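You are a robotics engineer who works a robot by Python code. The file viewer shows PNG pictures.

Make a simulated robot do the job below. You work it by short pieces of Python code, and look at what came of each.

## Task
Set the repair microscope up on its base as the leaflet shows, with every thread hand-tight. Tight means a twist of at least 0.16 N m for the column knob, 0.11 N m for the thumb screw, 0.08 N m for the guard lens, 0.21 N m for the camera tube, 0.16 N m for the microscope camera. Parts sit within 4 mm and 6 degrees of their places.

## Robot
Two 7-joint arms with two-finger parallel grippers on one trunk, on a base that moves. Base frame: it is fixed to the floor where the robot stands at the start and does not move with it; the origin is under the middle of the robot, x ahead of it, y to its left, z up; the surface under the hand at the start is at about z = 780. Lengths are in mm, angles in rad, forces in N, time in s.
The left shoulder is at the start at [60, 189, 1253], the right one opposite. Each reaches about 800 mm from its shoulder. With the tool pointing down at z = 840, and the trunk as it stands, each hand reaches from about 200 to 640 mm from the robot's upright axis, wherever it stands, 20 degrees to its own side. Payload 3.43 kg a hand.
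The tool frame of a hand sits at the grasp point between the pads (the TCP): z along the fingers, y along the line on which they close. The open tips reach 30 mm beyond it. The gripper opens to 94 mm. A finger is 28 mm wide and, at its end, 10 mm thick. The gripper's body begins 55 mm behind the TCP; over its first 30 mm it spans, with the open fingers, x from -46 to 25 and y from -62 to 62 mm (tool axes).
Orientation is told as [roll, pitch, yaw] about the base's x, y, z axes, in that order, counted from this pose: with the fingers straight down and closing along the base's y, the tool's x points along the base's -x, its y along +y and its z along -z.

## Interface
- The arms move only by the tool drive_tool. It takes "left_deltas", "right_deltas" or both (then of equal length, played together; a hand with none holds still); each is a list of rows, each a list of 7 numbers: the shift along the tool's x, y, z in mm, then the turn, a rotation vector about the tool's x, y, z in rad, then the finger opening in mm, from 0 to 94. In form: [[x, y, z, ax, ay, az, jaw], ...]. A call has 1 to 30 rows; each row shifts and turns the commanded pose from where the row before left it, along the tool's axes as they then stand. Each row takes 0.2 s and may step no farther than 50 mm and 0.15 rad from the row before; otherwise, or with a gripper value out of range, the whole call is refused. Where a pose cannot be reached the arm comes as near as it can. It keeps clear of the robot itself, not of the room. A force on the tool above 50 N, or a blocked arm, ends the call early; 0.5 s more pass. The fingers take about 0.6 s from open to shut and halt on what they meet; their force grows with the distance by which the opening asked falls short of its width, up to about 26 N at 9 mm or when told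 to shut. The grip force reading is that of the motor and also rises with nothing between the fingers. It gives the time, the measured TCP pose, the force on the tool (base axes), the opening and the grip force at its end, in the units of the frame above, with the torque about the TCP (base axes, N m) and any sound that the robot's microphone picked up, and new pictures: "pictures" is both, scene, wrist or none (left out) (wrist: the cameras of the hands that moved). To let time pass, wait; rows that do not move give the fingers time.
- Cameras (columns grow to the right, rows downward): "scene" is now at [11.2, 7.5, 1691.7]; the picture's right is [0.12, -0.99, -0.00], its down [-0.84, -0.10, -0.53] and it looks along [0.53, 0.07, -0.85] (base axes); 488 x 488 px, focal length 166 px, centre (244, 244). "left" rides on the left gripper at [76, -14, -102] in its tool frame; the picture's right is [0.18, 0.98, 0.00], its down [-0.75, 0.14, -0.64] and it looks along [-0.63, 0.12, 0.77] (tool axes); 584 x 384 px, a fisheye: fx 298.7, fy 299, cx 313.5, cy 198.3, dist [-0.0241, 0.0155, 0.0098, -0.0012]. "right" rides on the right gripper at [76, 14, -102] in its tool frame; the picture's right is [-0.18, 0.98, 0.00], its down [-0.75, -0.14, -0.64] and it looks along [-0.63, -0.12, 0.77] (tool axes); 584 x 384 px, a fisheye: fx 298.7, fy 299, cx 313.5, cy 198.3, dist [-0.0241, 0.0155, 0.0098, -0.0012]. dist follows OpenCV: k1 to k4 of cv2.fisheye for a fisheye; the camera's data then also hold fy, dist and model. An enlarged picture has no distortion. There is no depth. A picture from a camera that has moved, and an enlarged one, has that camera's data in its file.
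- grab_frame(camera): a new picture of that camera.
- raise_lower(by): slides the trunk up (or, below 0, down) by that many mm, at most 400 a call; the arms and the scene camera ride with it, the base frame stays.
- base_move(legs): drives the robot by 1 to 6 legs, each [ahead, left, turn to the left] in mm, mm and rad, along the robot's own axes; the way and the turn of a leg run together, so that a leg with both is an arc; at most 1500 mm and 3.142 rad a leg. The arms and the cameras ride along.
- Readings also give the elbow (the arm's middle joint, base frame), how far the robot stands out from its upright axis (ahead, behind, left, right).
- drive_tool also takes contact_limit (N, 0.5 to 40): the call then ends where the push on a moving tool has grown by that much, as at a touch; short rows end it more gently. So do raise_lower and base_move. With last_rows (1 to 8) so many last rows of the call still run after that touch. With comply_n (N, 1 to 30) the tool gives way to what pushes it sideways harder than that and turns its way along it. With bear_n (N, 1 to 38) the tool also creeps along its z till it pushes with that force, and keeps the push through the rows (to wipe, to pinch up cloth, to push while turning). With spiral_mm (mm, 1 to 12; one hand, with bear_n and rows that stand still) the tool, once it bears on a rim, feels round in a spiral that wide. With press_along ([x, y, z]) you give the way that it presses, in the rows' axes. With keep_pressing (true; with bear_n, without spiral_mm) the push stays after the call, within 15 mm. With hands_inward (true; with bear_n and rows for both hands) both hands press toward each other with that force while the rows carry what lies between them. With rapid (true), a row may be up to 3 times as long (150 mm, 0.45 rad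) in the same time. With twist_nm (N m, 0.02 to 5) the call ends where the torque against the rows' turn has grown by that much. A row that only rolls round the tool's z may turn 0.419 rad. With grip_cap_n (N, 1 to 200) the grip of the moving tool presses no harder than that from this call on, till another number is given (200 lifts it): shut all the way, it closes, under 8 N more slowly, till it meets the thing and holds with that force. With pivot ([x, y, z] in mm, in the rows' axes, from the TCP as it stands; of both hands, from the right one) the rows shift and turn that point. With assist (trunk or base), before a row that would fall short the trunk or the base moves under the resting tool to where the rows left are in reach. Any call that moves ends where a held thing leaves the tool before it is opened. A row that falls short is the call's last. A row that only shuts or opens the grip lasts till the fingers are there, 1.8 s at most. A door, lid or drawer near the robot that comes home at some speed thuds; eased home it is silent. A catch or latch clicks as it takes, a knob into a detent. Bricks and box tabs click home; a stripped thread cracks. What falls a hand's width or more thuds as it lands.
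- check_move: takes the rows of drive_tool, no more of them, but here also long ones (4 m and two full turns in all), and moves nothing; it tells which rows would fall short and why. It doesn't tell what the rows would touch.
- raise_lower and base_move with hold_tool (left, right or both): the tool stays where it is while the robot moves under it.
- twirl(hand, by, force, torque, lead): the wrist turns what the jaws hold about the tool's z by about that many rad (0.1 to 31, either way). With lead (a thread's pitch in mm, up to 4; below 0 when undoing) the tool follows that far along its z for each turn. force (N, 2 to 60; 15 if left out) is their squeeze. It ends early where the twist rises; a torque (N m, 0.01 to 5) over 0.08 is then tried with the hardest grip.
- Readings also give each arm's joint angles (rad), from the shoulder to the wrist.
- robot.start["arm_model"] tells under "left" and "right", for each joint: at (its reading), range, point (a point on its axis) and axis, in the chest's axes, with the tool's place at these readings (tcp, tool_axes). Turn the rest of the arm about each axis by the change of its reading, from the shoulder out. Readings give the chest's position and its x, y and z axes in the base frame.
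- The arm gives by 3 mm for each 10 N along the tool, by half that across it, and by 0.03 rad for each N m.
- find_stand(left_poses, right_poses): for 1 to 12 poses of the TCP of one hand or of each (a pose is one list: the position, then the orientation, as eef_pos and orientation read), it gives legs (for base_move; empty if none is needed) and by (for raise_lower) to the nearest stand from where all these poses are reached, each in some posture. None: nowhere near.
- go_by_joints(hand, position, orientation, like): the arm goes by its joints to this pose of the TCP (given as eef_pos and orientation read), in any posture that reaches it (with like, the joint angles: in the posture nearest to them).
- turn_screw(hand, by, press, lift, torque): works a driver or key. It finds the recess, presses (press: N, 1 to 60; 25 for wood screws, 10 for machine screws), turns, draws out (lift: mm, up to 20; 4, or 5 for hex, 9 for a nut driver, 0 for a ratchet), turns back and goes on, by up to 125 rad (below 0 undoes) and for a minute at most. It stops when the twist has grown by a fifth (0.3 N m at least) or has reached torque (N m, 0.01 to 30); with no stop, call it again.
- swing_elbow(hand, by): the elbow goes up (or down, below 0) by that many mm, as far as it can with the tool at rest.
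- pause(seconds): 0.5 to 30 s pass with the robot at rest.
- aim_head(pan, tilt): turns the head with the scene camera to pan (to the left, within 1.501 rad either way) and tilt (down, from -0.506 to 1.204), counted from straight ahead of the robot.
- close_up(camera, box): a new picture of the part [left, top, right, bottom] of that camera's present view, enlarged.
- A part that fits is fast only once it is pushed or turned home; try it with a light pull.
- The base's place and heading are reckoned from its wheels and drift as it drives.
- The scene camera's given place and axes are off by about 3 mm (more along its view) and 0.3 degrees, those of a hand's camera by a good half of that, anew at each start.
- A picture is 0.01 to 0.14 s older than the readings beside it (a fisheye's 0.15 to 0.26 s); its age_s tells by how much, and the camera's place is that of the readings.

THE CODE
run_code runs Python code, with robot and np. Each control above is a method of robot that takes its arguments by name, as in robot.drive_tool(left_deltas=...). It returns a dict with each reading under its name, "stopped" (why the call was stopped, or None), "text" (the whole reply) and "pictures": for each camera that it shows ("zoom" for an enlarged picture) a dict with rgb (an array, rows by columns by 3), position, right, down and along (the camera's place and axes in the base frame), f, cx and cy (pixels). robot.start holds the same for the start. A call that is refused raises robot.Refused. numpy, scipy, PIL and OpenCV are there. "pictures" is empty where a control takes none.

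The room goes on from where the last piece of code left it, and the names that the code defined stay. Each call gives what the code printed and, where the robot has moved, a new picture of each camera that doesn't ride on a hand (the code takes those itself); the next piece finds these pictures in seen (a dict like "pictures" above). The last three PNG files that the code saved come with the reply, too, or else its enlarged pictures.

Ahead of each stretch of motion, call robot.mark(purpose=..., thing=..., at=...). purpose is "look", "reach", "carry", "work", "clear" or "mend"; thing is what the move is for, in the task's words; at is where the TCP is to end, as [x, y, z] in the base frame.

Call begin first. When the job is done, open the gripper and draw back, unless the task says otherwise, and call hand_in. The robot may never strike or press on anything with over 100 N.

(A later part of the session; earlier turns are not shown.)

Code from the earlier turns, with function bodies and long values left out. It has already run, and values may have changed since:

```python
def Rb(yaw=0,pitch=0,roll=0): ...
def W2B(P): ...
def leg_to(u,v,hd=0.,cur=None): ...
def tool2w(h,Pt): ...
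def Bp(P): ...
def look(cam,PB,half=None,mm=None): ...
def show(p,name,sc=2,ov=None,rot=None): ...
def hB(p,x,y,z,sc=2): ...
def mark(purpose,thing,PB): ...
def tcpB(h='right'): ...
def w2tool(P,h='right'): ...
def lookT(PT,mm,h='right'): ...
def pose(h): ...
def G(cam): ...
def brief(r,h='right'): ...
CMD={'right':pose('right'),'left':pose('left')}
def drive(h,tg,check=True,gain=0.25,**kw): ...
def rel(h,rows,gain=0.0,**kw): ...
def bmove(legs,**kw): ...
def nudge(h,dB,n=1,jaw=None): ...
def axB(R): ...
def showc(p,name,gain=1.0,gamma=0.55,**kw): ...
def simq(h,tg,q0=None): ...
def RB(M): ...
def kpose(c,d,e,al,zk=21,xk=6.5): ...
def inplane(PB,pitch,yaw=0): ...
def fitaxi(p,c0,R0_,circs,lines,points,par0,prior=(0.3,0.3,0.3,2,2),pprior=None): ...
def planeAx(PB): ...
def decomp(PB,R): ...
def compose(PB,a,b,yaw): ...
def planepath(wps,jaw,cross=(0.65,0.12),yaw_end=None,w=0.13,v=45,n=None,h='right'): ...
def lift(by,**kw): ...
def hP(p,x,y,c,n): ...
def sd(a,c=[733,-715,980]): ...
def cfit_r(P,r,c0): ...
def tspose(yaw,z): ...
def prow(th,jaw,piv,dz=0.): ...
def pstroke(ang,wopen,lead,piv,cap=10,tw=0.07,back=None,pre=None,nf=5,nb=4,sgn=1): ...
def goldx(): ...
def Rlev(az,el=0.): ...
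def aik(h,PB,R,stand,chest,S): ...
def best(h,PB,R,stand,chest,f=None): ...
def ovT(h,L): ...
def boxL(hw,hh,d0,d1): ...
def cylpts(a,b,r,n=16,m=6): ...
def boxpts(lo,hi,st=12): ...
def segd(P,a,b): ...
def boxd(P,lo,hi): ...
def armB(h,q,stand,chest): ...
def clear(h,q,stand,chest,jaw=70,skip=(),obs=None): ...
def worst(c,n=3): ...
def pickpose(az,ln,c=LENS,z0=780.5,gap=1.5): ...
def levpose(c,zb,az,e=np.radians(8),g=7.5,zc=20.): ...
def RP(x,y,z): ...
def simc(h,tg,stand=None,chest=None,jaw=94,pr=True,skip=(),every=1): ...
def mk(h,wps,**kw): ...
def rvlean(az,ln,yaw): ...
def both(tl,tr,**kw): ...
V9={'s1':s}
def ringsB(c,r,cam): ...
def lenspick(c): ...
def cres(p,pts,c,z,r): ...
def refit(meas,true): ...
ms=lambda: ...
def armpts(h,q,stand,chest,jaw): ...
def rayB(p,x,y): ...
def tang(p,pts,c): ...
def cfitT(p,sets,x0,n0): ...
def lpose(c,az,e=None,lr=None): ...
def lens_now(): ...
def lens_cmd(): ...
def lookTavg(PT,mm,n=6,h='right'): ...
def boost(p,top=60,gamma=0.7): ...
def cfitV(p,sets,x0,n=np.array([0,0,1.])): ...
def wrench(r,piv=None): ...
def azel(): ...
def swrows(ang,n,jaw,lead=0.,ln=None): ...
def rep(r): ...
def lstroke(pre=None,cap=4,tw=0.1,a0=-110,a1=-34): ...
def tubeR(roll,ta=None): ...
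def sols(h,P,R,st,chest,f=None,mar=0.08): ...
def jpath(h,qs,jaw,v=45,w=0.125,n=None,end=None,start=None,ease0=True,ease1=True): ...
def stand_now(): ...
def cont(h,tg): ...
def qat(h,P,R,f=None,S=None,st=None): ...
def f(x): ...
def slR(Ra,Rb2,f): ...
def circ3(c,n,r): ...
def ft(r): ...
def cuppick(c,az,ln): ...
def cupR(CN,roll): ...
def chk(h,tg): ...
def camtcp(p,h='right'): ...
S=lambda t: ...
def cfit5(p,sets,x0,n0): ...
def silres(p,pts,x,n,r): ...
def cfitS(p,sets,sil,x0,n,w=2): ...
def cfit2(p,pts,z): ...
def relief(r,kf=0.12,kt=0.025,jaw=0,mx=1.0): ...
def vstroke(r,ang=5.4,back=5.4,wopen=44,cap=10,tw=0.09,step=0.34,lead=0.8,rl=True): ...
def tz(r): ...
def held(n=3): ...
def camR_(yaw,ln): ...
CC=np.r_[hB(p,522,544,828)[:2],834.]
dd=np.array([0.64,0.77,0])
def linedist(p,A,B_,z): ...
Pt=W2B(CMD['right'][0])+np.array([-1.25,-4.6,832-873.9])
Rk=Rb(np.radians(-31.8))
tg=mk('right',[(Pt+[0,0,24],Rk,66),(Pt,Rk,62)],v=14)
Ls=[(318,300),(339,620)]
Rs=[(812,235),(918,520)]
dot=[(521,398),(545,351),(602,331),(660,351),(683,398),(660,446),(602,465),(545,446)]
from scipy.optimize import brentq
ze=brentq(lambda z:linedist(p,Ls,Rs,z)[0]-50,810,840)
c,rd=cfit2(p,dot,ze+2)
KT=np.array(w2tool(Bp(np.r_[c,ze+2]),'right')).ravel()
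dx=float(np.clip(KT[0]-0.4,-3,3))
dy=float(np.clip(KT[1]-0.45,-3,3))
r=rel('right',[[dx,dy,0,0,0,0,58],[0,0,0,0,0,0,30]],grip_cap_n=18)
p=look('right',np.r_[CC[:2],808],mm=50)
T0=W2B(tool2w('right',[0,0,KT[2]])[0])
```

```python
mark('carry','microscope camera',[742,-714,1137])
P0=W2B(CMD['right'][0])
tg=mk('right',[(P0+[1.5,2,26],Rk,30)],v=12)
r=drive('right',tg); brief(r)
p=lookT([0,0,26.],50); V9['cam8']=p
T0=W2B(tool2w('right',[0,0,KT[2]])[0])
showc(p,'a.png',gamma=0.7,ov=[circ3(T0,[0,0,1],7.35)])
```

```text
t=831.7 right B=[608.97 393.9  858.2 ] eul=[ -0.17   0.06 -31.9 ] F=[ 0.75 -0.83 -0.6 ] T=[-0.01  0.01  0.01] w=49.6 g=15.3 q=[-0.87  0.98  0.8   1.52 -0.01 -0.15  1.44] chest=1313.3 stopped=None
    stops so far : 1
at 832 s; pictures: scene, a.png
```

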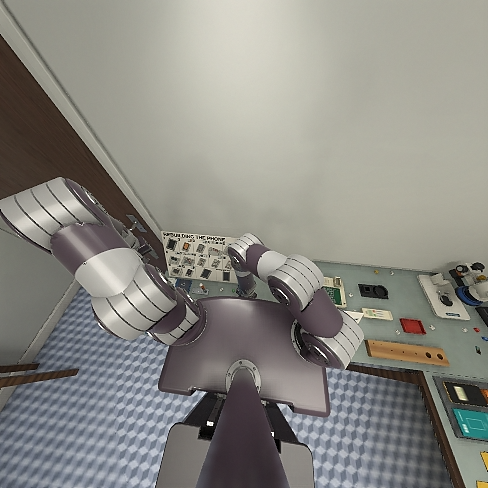

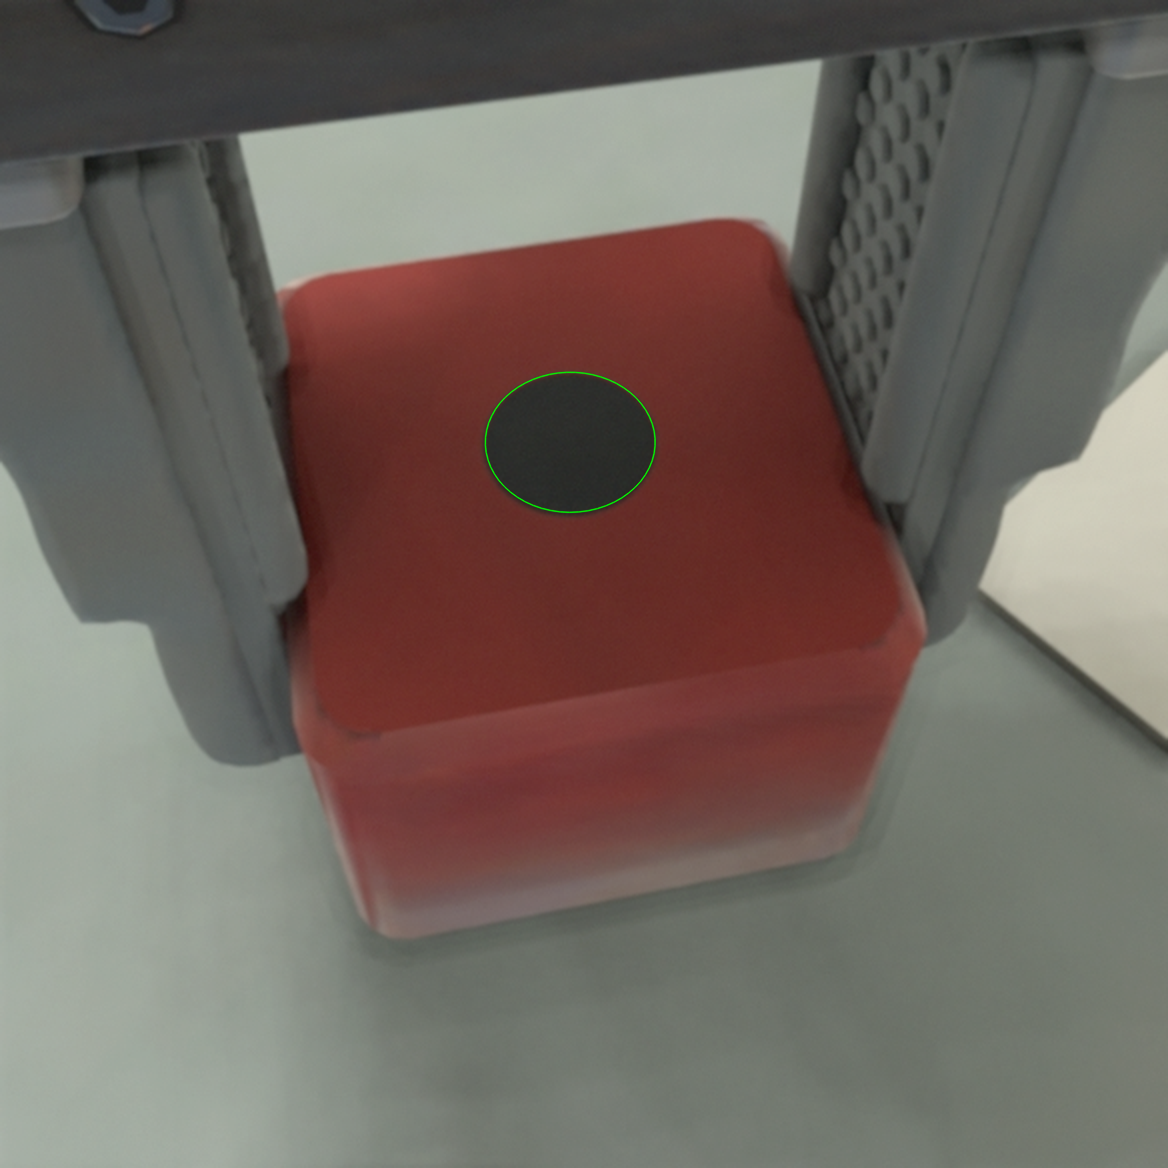

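```python
tg=mk('right',[(np.r_[CC[:2],885]+8*dd,Rk,30),(np.r_[CC[:2],945]+32*dd,Rk,30),(np.r_[CC[:2],1040]+42*dd,Rk,30),(np.array([645,405,1180.]),Rk,30)],v=42)
Q=simq('right',tg); print([worst(clear('right',q[:7],stand_now(),1313,50),1) for q in Q])
r=drive('right',tg); brief(r)
r=bmove([leg_to(454,-150)])
print(tcpB(),r['right_width'])
p=lookT([0,0,26.],50); T0=W2B(tool2w('right',[0,0,KT[2]])[0]); showc(p,'a.png',gamma=0.7,ov=[circ3(T0,[0,0,1],7.35)])
gl_=G('left'); show(gl_,'b.png')
```

```text
[[('leaf', 32, 'wrist')], [('leaf', 41, 'hous')], [('leaf', 44, 'hous2')], [('leaf', 46, 'hous2')], [('leaf', 58, 'hous2')], [('leaf', 72, 'f2')], [('leaf', 78, 't2')], [('leaf', 95, 't2')], [('leaf', 114, 't2')], [('leaf', 124, 't2')]]
t=834.1 right B=[ 646.67  403.73 1178.3 ] eul=[  0.    0.  -31.9] F=[ 0.13  0.06 -1.4 ] T=[-0.01 -0.02  0.01] w=49.6 g=15.2 q=[-0.8   0.07  0.5   1.98  0.    0.59  1.36] chest=1313.1 stopped=None
    stops so far : 1
t 837.3 stopped None robot at [ 447.41 -140.43] heading -0.22
[ 719.28 -107.64 1176.93] 49.6
at 837 s; pictures: scene, a.png, b.png
```

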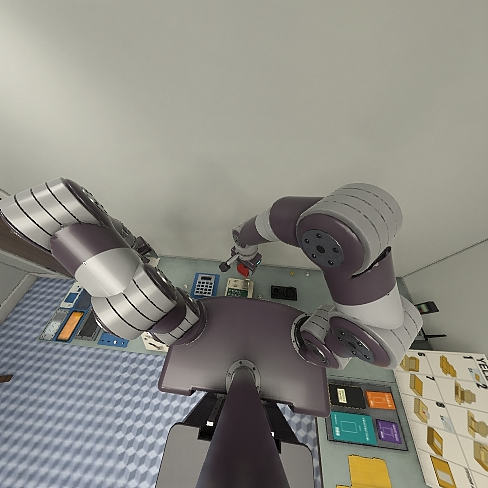

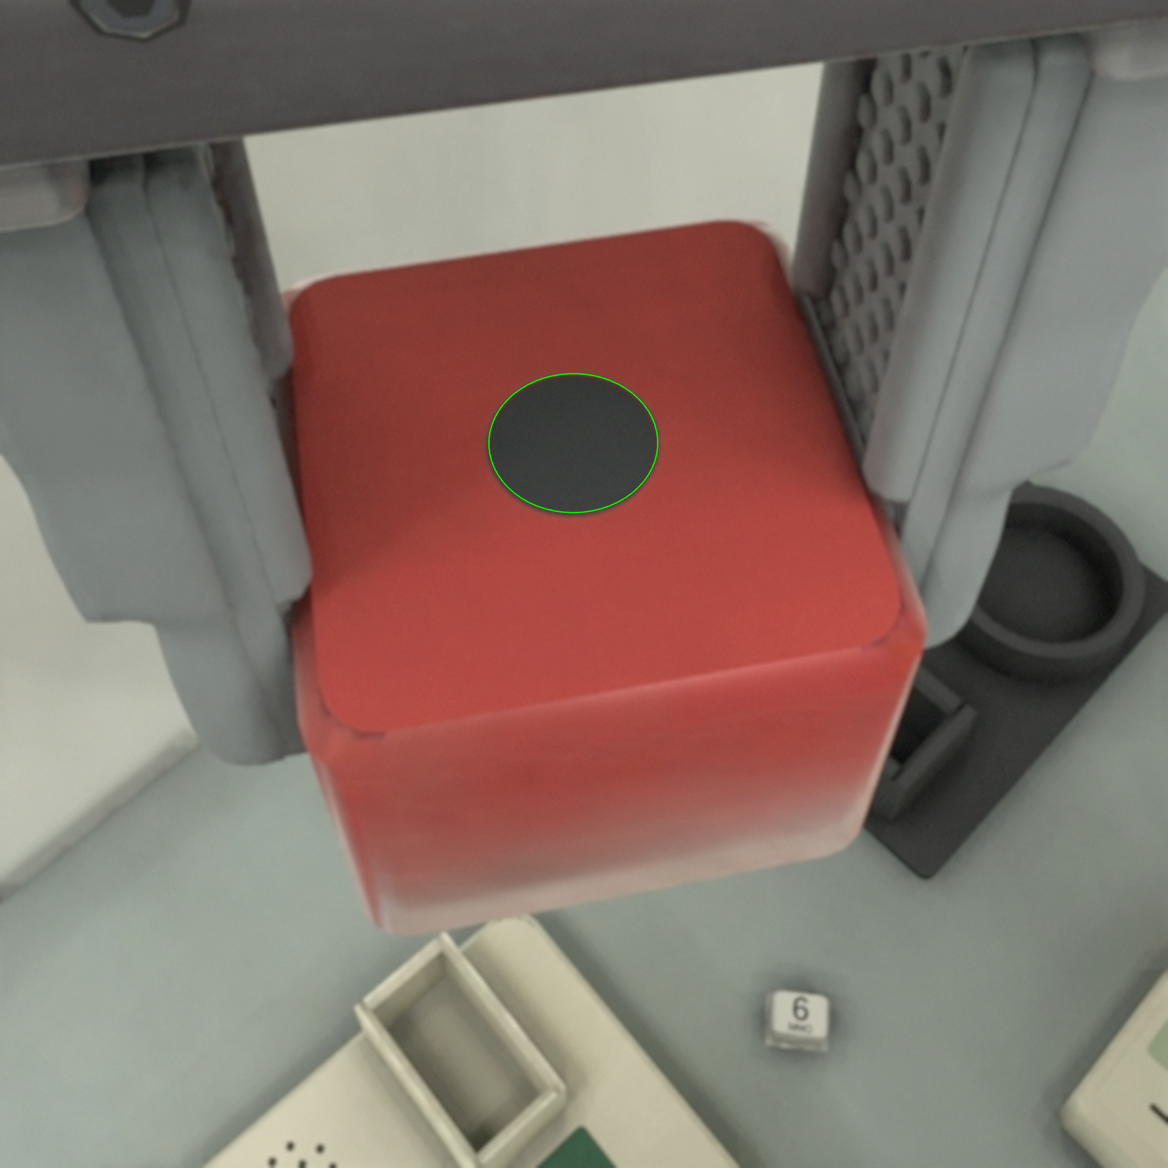

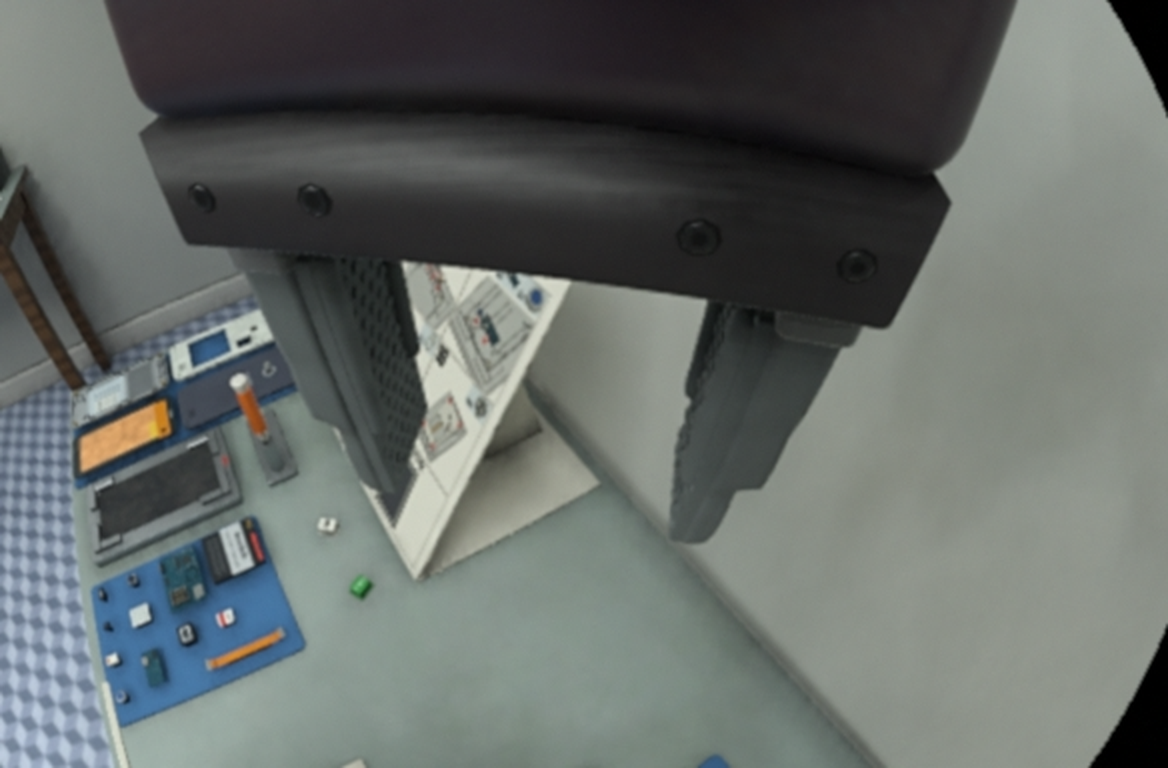

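```python
Rp=Rb(np.radians(92))
tg=mk('right',[(np.array([764,-335,1180.]),Rb(np.radians(15)),30),(np.array([746,-620,1176.]),Rb(np.radians(80)),30),(np.array([742,-686,1166.]),Rp,30)])
print(chk('right',tg)); Q=simc('right',tg,every=3)
if Q[:,7].max()<1:
    r=drive('right',tg); brief(r)
    p=look('right',[742,-714,1085],mm=42); V9['kt1']=p
    showc(p,'a.png',ov=[circ3([742,-714,1085],[0,0,1],12.7)])
```

```text
every row is in reach
0 [ 723. -126. 1177.] [-0.75  0.04  0.51  2.01 -0.    0.58  1.24] [0.] [('wall', 125, 'hous'), ('leaf', 187, 't2')]
3 [ 744. -234. 1179.] [-0.37 -0.07  0.54  2.15 -0.    0.53  0.47] [0.] [('wall', 118, 'hous'), ('leaf', 243, 't1')]
6 [ 763. -341. 1180.] [ 0.06 -0.07  0.53  2.14  0.    0.54 -0.35] [0.] [('wall', 91, 'hous'), ('leaf', 304, 'up')]
9 [ 757. -439. 1179.] [ 0.42 -0.01  0.52  2.08 -0.    0.56 -1.1 ] [0.] [('wall', 87, 'hous'), ('ctube', 236, 't2')]
12 [ 751. -538. 1177.] [ 0.71  0.13  0.49  1.91 -0.    0.62 -1.78] [0.] [('wall', 94, 'hous'), ('ctube', 147, 't2')]
15 [ 745. -641. 1173.] [ 0.92  0.35  0.41  1.64 -0.    0.74 -2.38] [0.] [('ctube', 70, 't2'), ('ep2', 89, 't1')]
17 [ 742. -686. 1166.] [ 0.98  0.48  0.37  1.5  -0.    0.8  -2.59] [0.] [('ctube', 50, 't1'), ('ep2', 78, 't1')]
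   (off commanded by [ 0.75 -3.74 -2.38] )
t=841.5 right B=[ 742.49 -689.52 1163.4 ] eul=[-0.11  0.06 92.08] F=[ 0.82 -0.1  -1.2 ] T=[ 0.    0.03 -0.02] w=49.6 g=15.6 q=[ 0.99  0.47  0.38  1.5   0.    0.79 -2.6 ] chest=1312.2 stopped=None
    stops so far : 1
at 841 s; pictures: scene, a.png
```

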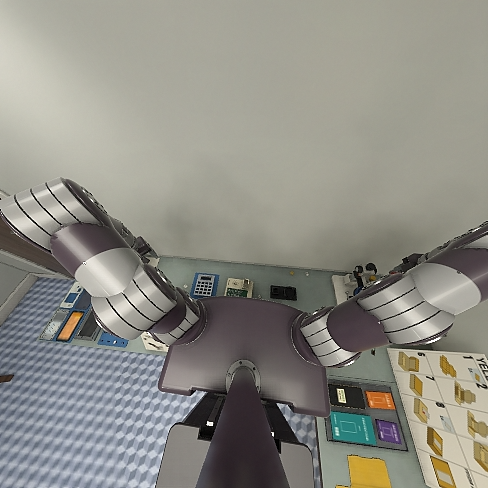

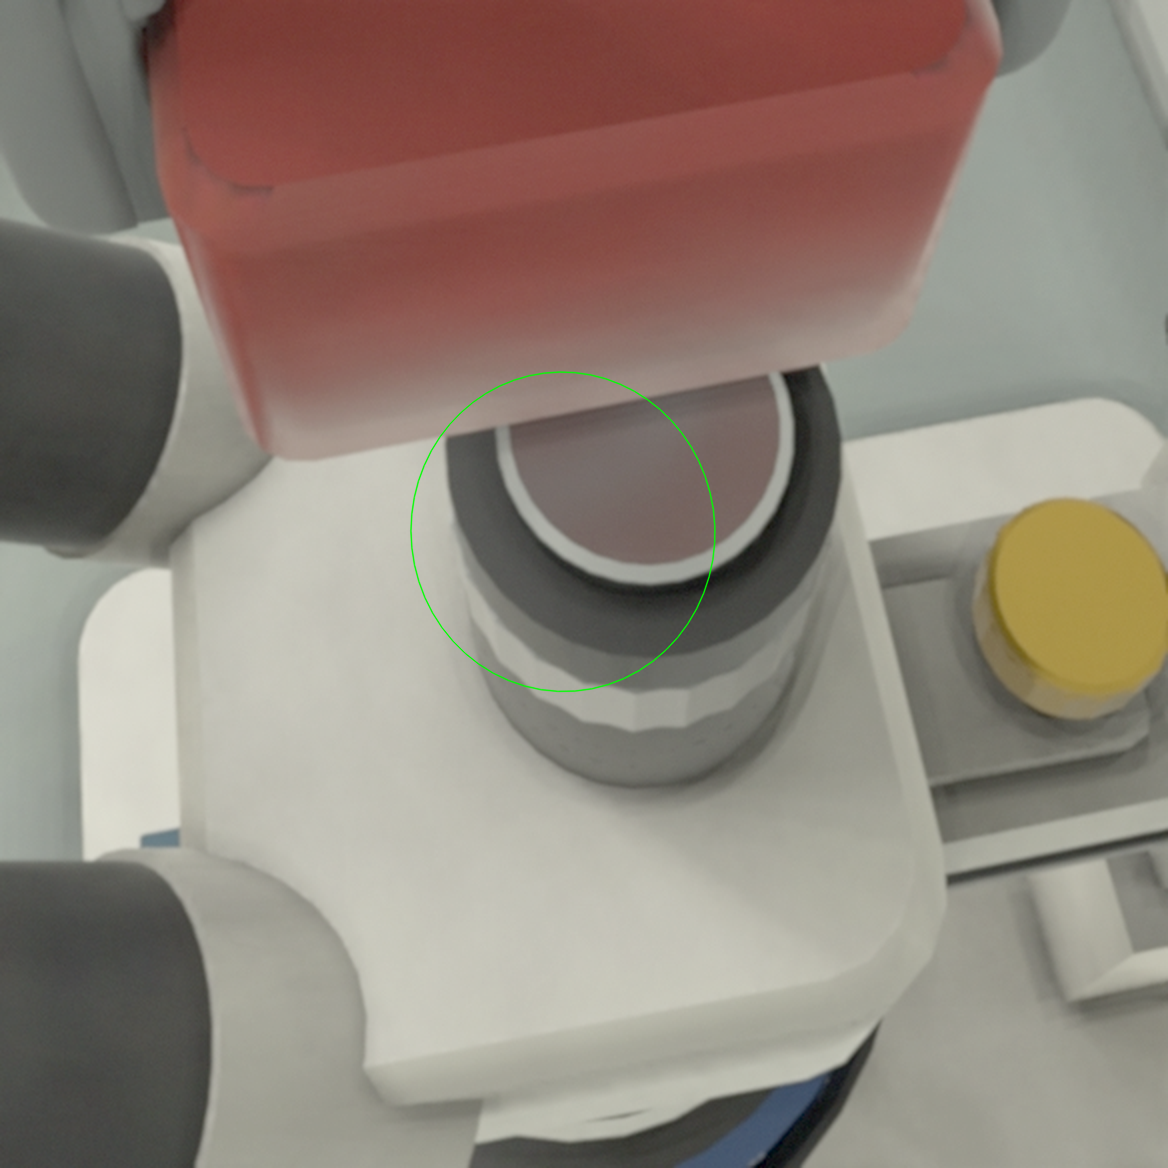

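```python
print(hB(p,646,424,1085))
p=look('right',hB(p,646,540,1075),mm=22); V9['kt2']=p; showc(p,'a.png',gamma=0.6)
```

```text
[ 750.36 -706.93 1085.  ]
at 841 s; pictures: a.png
```

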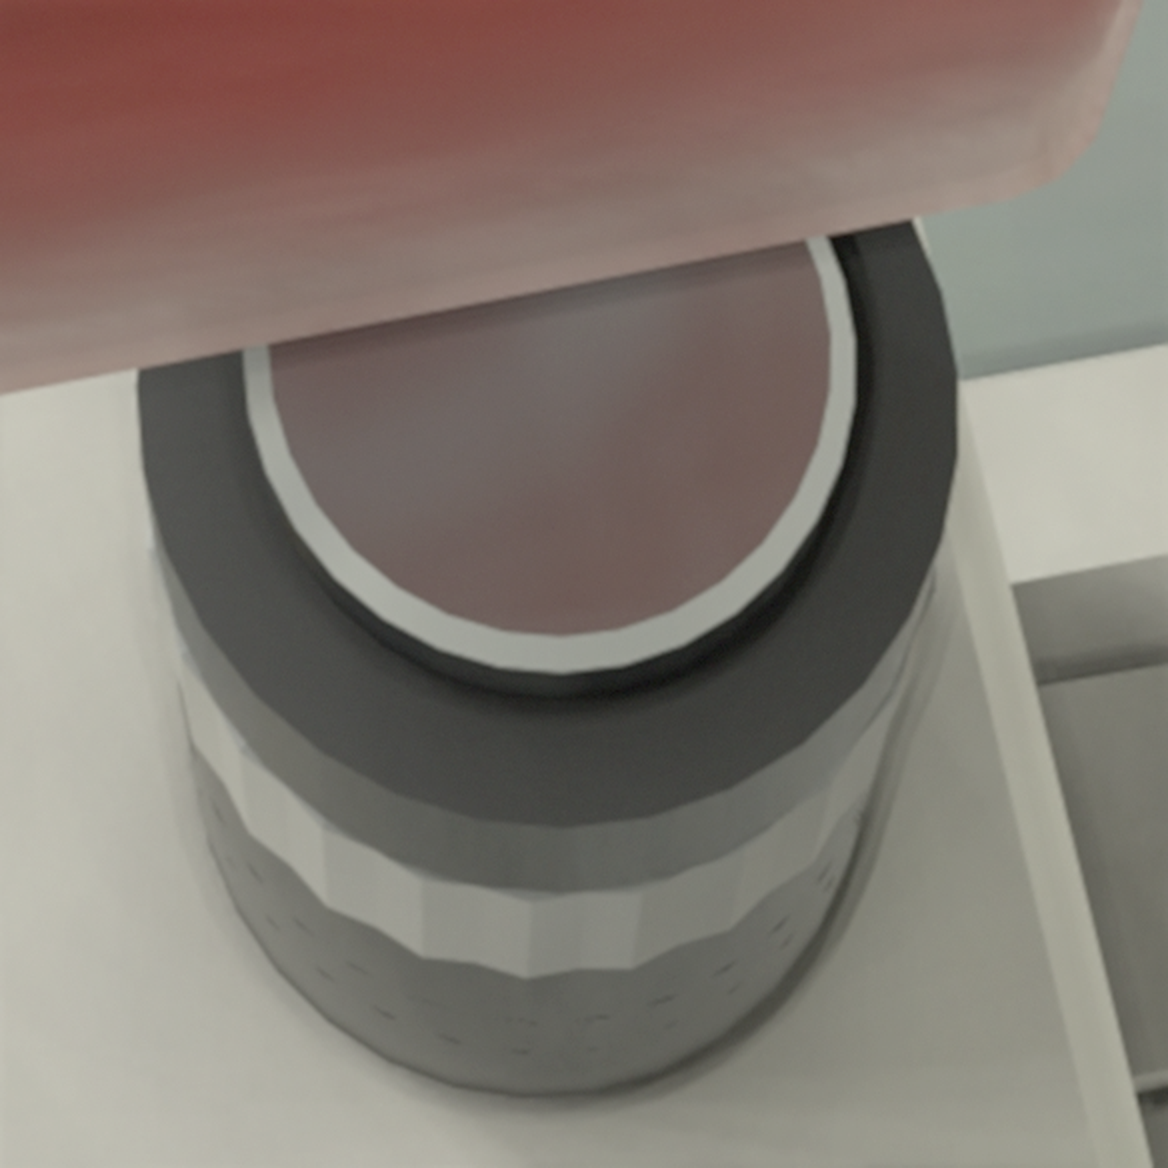

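```python
spg=[(243,350),(247,405),(267,472),(297,535),(340,588),(392,626),(450,654),(505,668),(560,673),(618,667),(680,648),(735,617),(785,573),(824,518),(847,462),(857,395),(855,330),(845,275),(828,237)]
tp=[(138,372),(141,450),(160,540),(198,622),(253,695),(325,755),(400,797),(480,821),(555,828),(640,819),(725,793),(800,748),(866,686),(915,615),(945,535),(958,450),(956,372),(940,290),(912,220)]
bt=[(212,850),(240,920),(300,995),(375,1052),(455,1084),(535,1096),(620,1085),(700,1055),(770,1000),(822,935)]
x0=[750,-707,1082]
print('spg',cfitV(p,[(spg,3,12.7)],x0),'top',cfitV(p,[(tp,0,17)],x0),'both',cfitV(p,[(spg,3,12.7),(tp,0,17)],x0))
for H in (46,48.5,51): print(H,cfitV(p,[(spg,3,12.7),(tp,0,17),(bt,-H,17)],x0))
xt,e=cfitV(p,[(spg,3,12.7),(tp,0,17)],x0)
print(tcpB(),W2B(CMD['right'][0]),w2tool(Bp(xt),'right'),axB(pose('right')[1])[:,2])
```

```text
spg (array([ 750.07, -707.65, 1083.84]), np.float64(0.13038146763230948)) top (array([ 749.84, -708.59, 1085.48]), np.float64(0.08290005898246197)) both (array([ 749.85, -708.35, 1085.64]), np.float64(0.30618345838594524))
46 (array([ 749.8 , -708.97, 1087.16]), np.float64(1.1005762227147649))
48.5 (array([ 749.93, -708.65, 1086.15]), np.float64(1.0932835143603974))
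51 (array([ 750.06, -708.33, 1085.16]), np.float64(1.0975587227669064))
[ 742.75 -689.74 1163.62] [ 742.19 -686.93 1165.4 ] [18.82 -6.3  77.99] [ 0. -0. -1.]
at 841 s; pictures: none, as the robot has not moved
```

```python
def basefit(p,bt,z): return cfit2(p,bt,z)
cb0=cfit2(p,bt,1036.5); print(cb0)
d=np.array([749.9,-708.3,1146.5])-tcpB()
Pn=W2B(CMD['right'][0])+d
tg=mk('right',[(Pn+[-1,3,5],Rp,30),(Pn,Rp,30)],v=12)
r=drive('right',tg,gain=0); brief(r)
p=look('right',[750,-708,1062],mm=26); V9['kt3']=p
Tb=W2B(tool2w('right',[0,0,110.])[0]); Tt=W2B(tool2w('right',[0,0,61.5])[0])
showc(p,'a.png',gamma=0.6,ov=[circ3(Tb,[0,0,1],17),circ3(Tt,[0,0,1],17)])
```

```text
(array([ 750.93, -708.7 ]), np.float64(17.268773497977))
t=843.3 right B=[ 748.29 -707.75 1147.4 ] eul=[-0.11  0.06 91.97] F=[-0.14  0.48 -0.9 ] T=[ 0.   -0.02 -0.03] w=49.6 g=15.8 q=[ 1.    0.56  0.36  1.42  0.    0.8  -2.61] chest=1312.2 stopped=None
    stops so far : 1
at 843 s; pictures: scene, a.png
```

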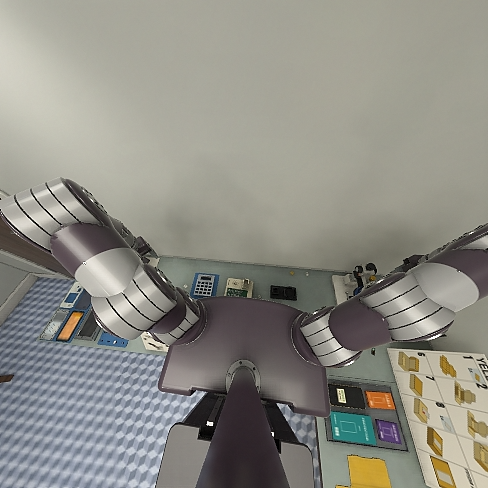

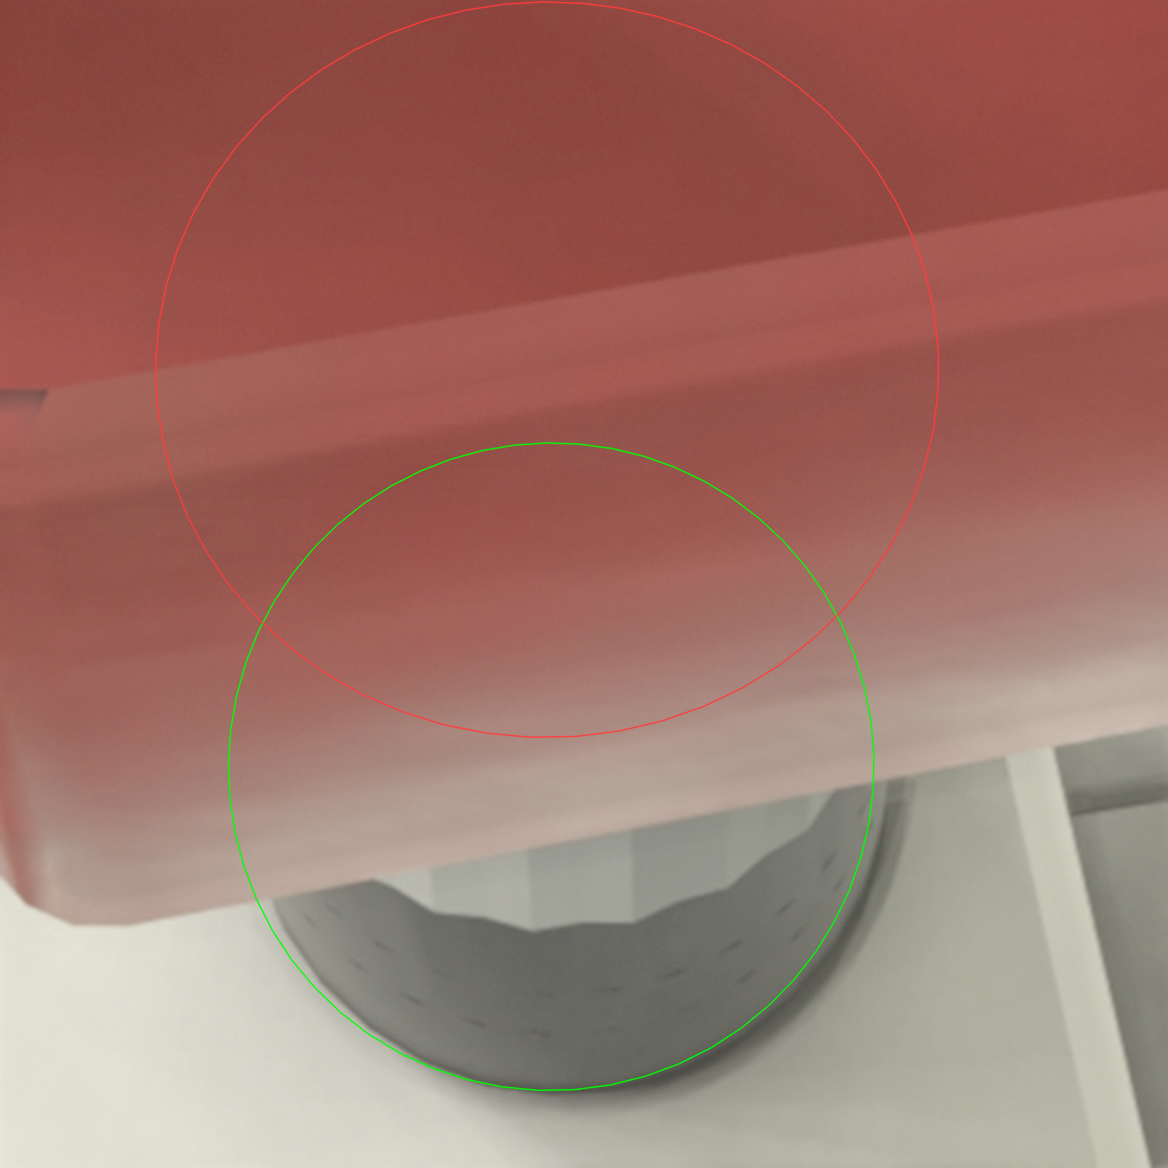

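```python
Pb=tcpB()
r=rel('right',nudge('right',[0,0,-12.],10),contact_limit=3)
print(tcpB()-Pb)
p=look('right',[750,-708,1062],mm=26); V9['kt4']=p
Tb=W2B(tool2w('right',[0,0,104.])[0])
showc(p,'a.png',gamma=0.6,ov=[circ3(Tb,[0,0,1],17)])
```

```text
t=845.1 right B=[ 749.23 -708.65 1142.  ] eul=[-0.46  0.06 92.03] F=[-0.29 -0.21 -0.2 ] T=[-0.03 -0.16 -0.02] w=49.6 g=16.0 q=[ 1.    0.56  0.37  1.43  0.01  0.78 -2.62] chest=1312.2 stopped=stopped in row 7 (right hand): the force on the tool changed by as much as was asked; the commanded pose now lies on the row's line, as far along as the tool got
    stops so far : 1
[ 0.1  -1.09 -5.98]
at 845 s; pictures: scene, a.png
```

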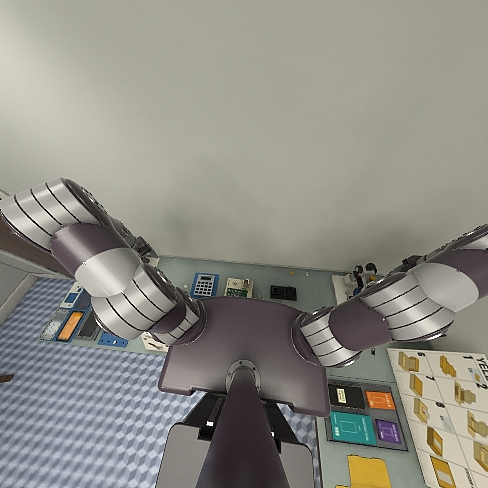

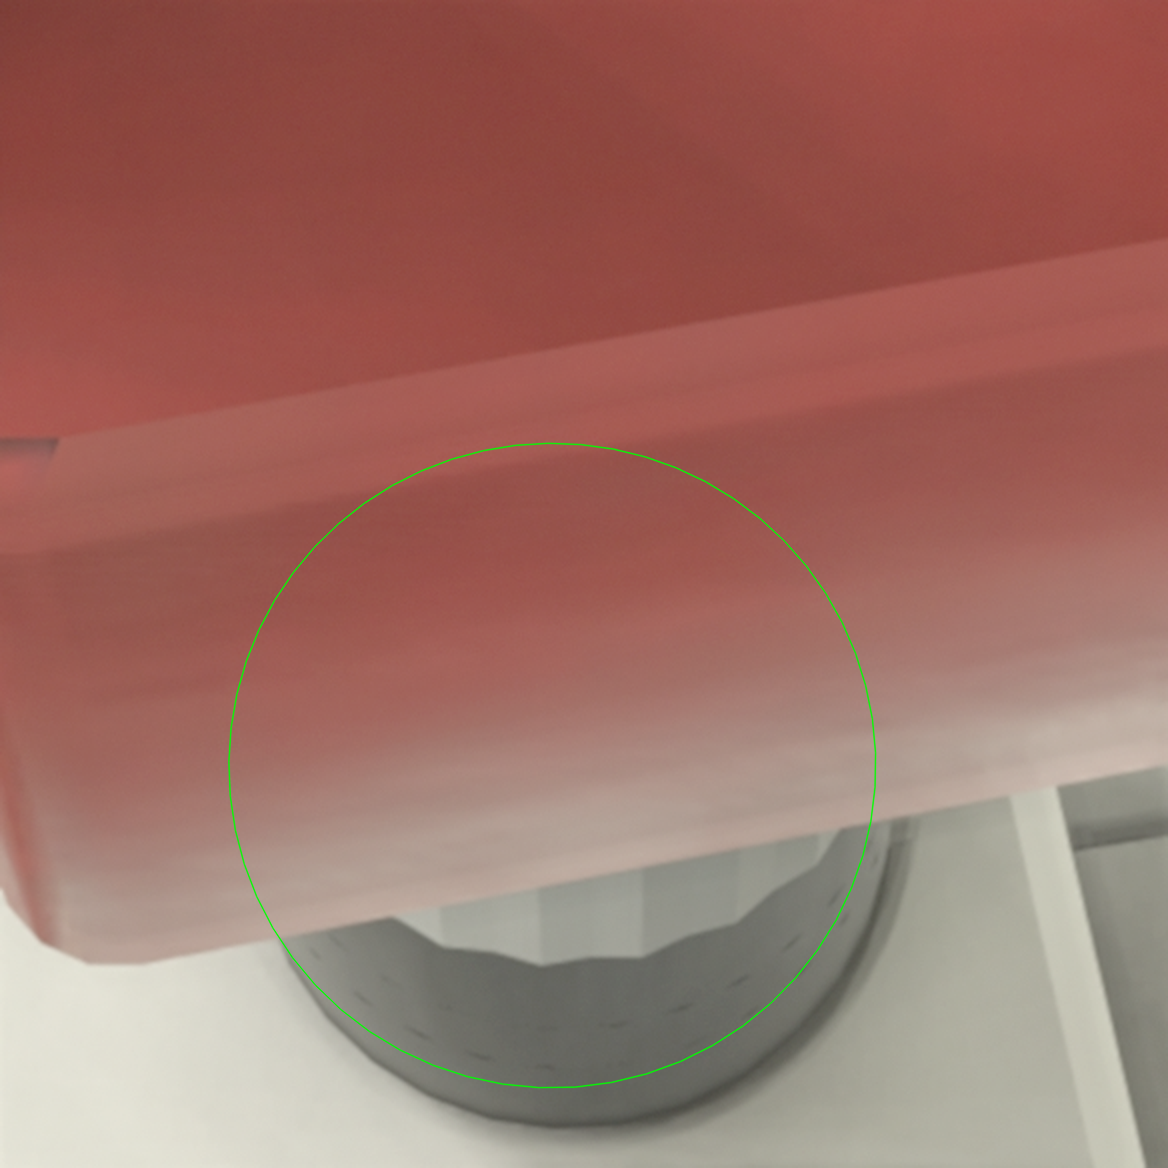

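```python
p3,p4=V9['kt3'],V9['kt4']
b3=[(275,902),(310,962),(370,1027),(440,1068),(510,1087),(580,1092),(650,1083),(720,1056),(785,1006),(835,945),(868,875)]
b4=[(283,945),(320,1005),(380,1066),(450,1106),(520,1124),(590,1128),(660,1116),(730,1086),(795,1036),(845,968),(875,895)]
def intool(pp,P,o):
    return P-o
for pp,b in ((p3,b3),(p4,b4)):
    x,e=cfitV(pp,[(b,0,17.1)],[750,-708,1037]); print(x,e,'cam',W2B(pp['position']),'rel',x-W2B(pp['position']),cfit2(pp,b,1036.5))
# knurl corners and head edge as matched points
m3=[(374,880),(436,913),(533,931),(636,922),(729,887),(808,829),(1075,814),(615,990),(413,1000),(785,907)]
m4=[(392,917),(444,947),(542,966),(643,957),(740,922),(818,865),(1076,849),(618,1025),(418,1033),(792,943)]
for a,b in zip(m3,m4): print((hB(p4,*b,1055)-hB(p3,*a,1055))[:2].round(2),end=' ')
print(); print(w2tool(Bp(x),'right'))
show(G('right'),'a.png')
```

```text
[ 750.27 -705.57 1033.11] 0.0830145798445333 cam [ 738.54 -782.69 1250.4 ] rel [  11.74   77.13 -217.29] (array([ 750.09, -706.77]), np.float64(16.83081193426018))
[ 751.02 -707.75 1030.4 ] 0.04673166935714522 cam [ 737.99 -783.72 1244.39] rel [  13.03   75.97 -213.99] (array([ 750.65, -709.92]), np.float64(16.612038428800613))
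[ 1.22 -3.22] [ 0.74 -2.99] [ 0.73 -3.01] [ 0.59 -2.99] [ 0.73 -3.02] [ 0.64 -3.07] [ 0.11 -2.93] [ 0.42 -2.93] [ 0.62 -2.88] [ 0.51 -3.02] 
[ -0.09  -0.94 111.53]
at 845 s; pictures: a.png
```

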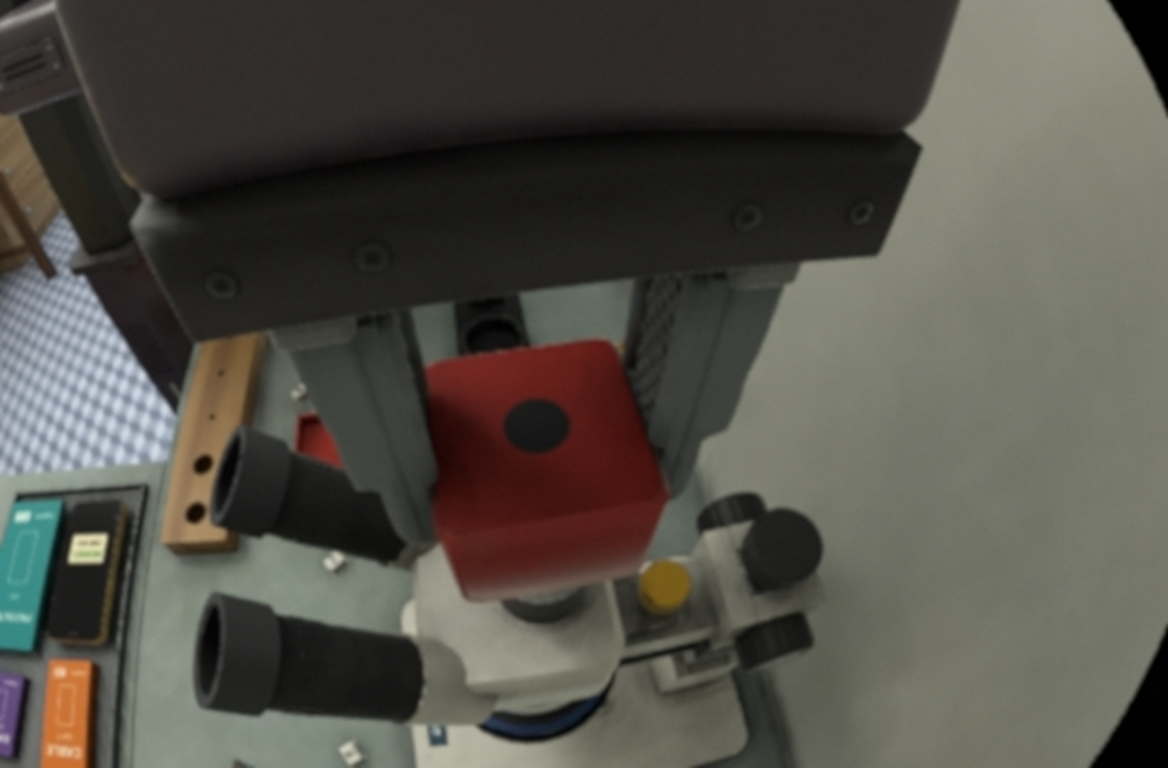

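```python
mark('work','microscope camera',tcpB()-[0,0,3])
rows=[relief(r,jaw=30)]+[[0,0,0.8*0.33/6.283,0,0,0.33,30]]*8
r=rel('right',rows,bear_n=3.5,twist_nm=0.1)
p=lookT([10,0,80.],30); Tb=W2B(tool2w('right',[0,0,109.])[0])
showc(p,'a.png',gamma=0.6,ov=[circ3(Tb,[0,0,1],17)])
ps=look('scene',[750,-708,1090],mm=70); showc(ps,'b.png')
```

```text
t=847.4 right B=[ 749.79 -709.4  1141.8 ] eul=[  0.57  -0.23 -59.46] F=[ 0.14 -2.41  1.8 ] T=[-0.07 -0.4   0.02] w=49.6 g=15.9 q=[1.   0.56 0.38 1.42 0.02 0.79 0.02] chest=1313.4 stopped=None
    stops so far : 1
at 847 s; pictures: scene, a.png, b.png
```

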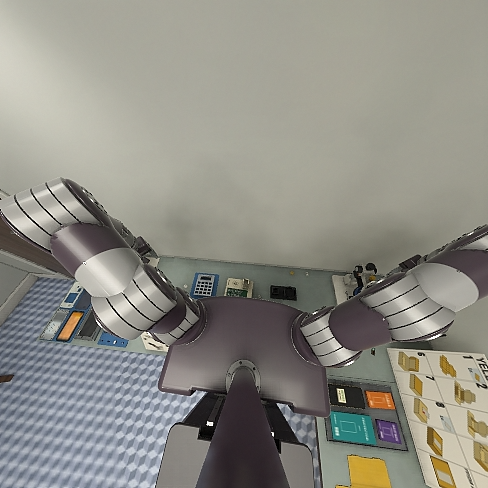

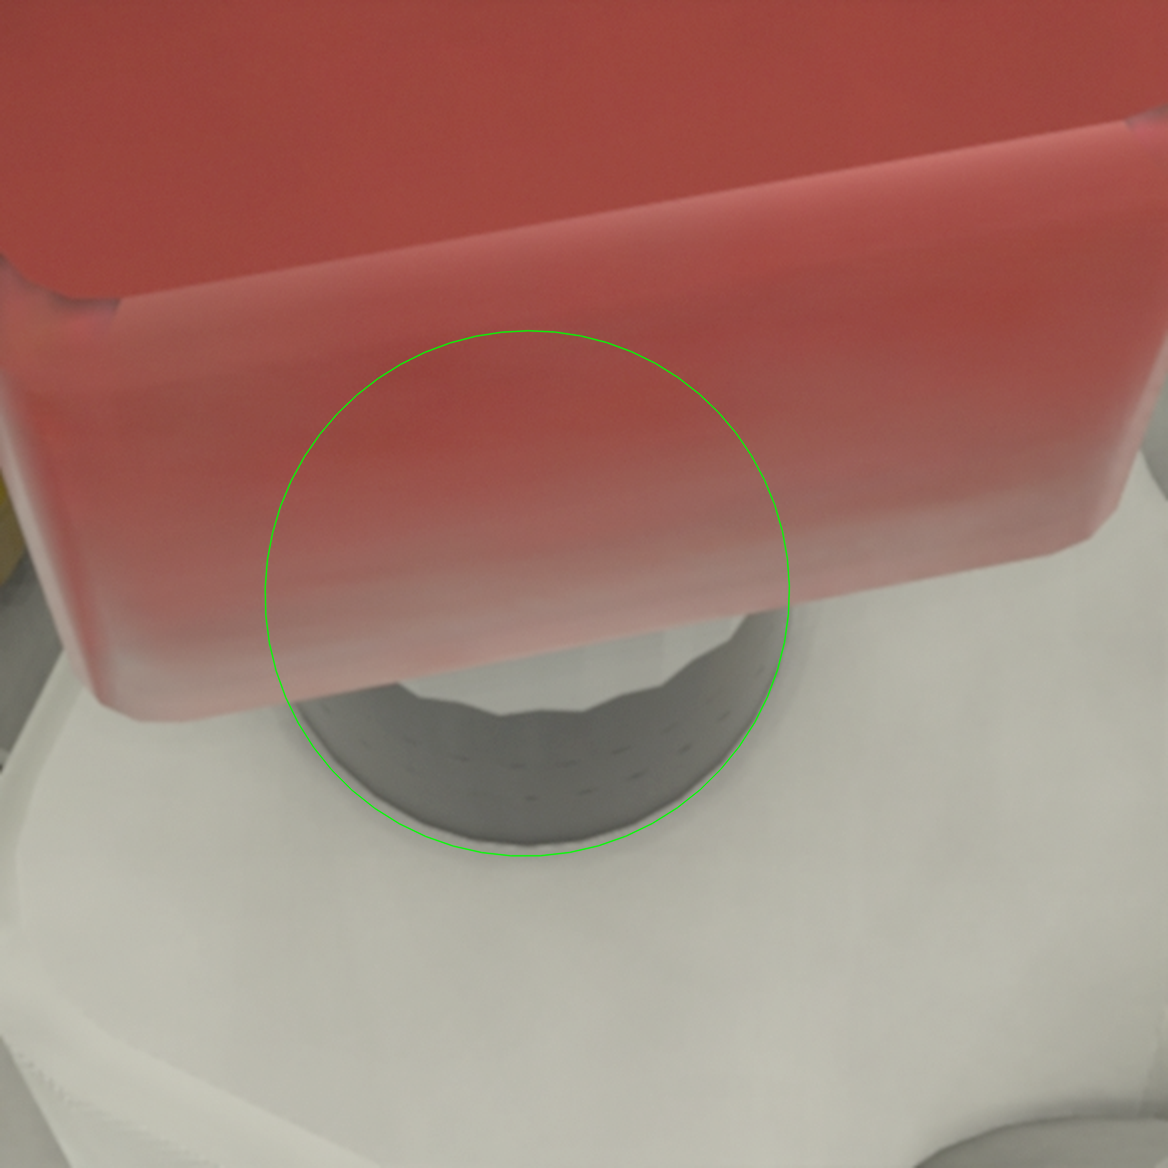

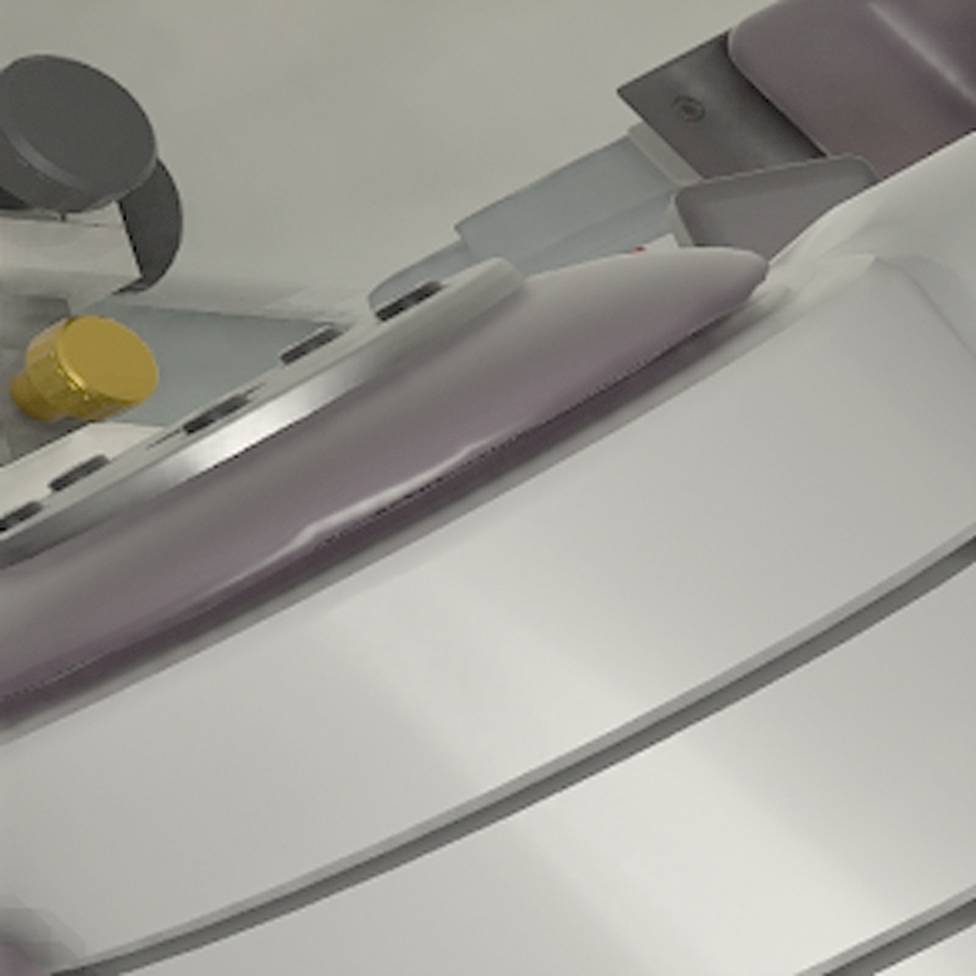

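```python
def relief2(r,L=55.,kf=0.12,kt=0.035,jaw=0):
    "give way to side force and to the bending moment at the thread, L mm beyond the TCP"
    R=pose('right')[1]; F=R.T@np.array(r['right_contact_force']); T=R.T@np.array(r['right_ft_torque'])
    T=T-np.cross([0,0,L/1000],F); w=np.clip(kt*T,-0.016,0.016); w[2]=0
    d=np.clip(kf*F,-1,1)+np.cross(w,[0,0,-L])
    return [float(d[0]),float(d[1]),0,float(w[0]),float(w[1]),0,jaw]
rows=[relief2(r,jaw=30)]+[[0,0,0.8*0.335/6.283,0,0,0.335,30]]*8; print(np.round(rows[0],3))
r=rel('right',rows,bear_n=2.5,twist_nm=0.1)
p=lookT([10,0,80.],30); Tb=W2B(tool2w('right',[0,0,109.])[0]); V9['kt5']=p
showc(p,'a.png',gamma=0.6,ov=[circ3(Tb,[0,0,1],17)])
```

```text
[ 0.02 -0.84  0.   -0.01 -0.01  0.   30.  ]
t=849.6 right B=[ 747.94 -708.36 1143.1 ] eul=[ -0.57   0.92 147.26] F=[-1.8  -0.48  2.3 ] T=[-0.25 -0.06  0.08] w=49.6 g=15.4 q=[1.   0.55 0.38 1.43 0.02 0.77 2.69] chest=1313.4 stopped=None
    stops so far : 1
at 850 s; pictures: scene, a.png
```

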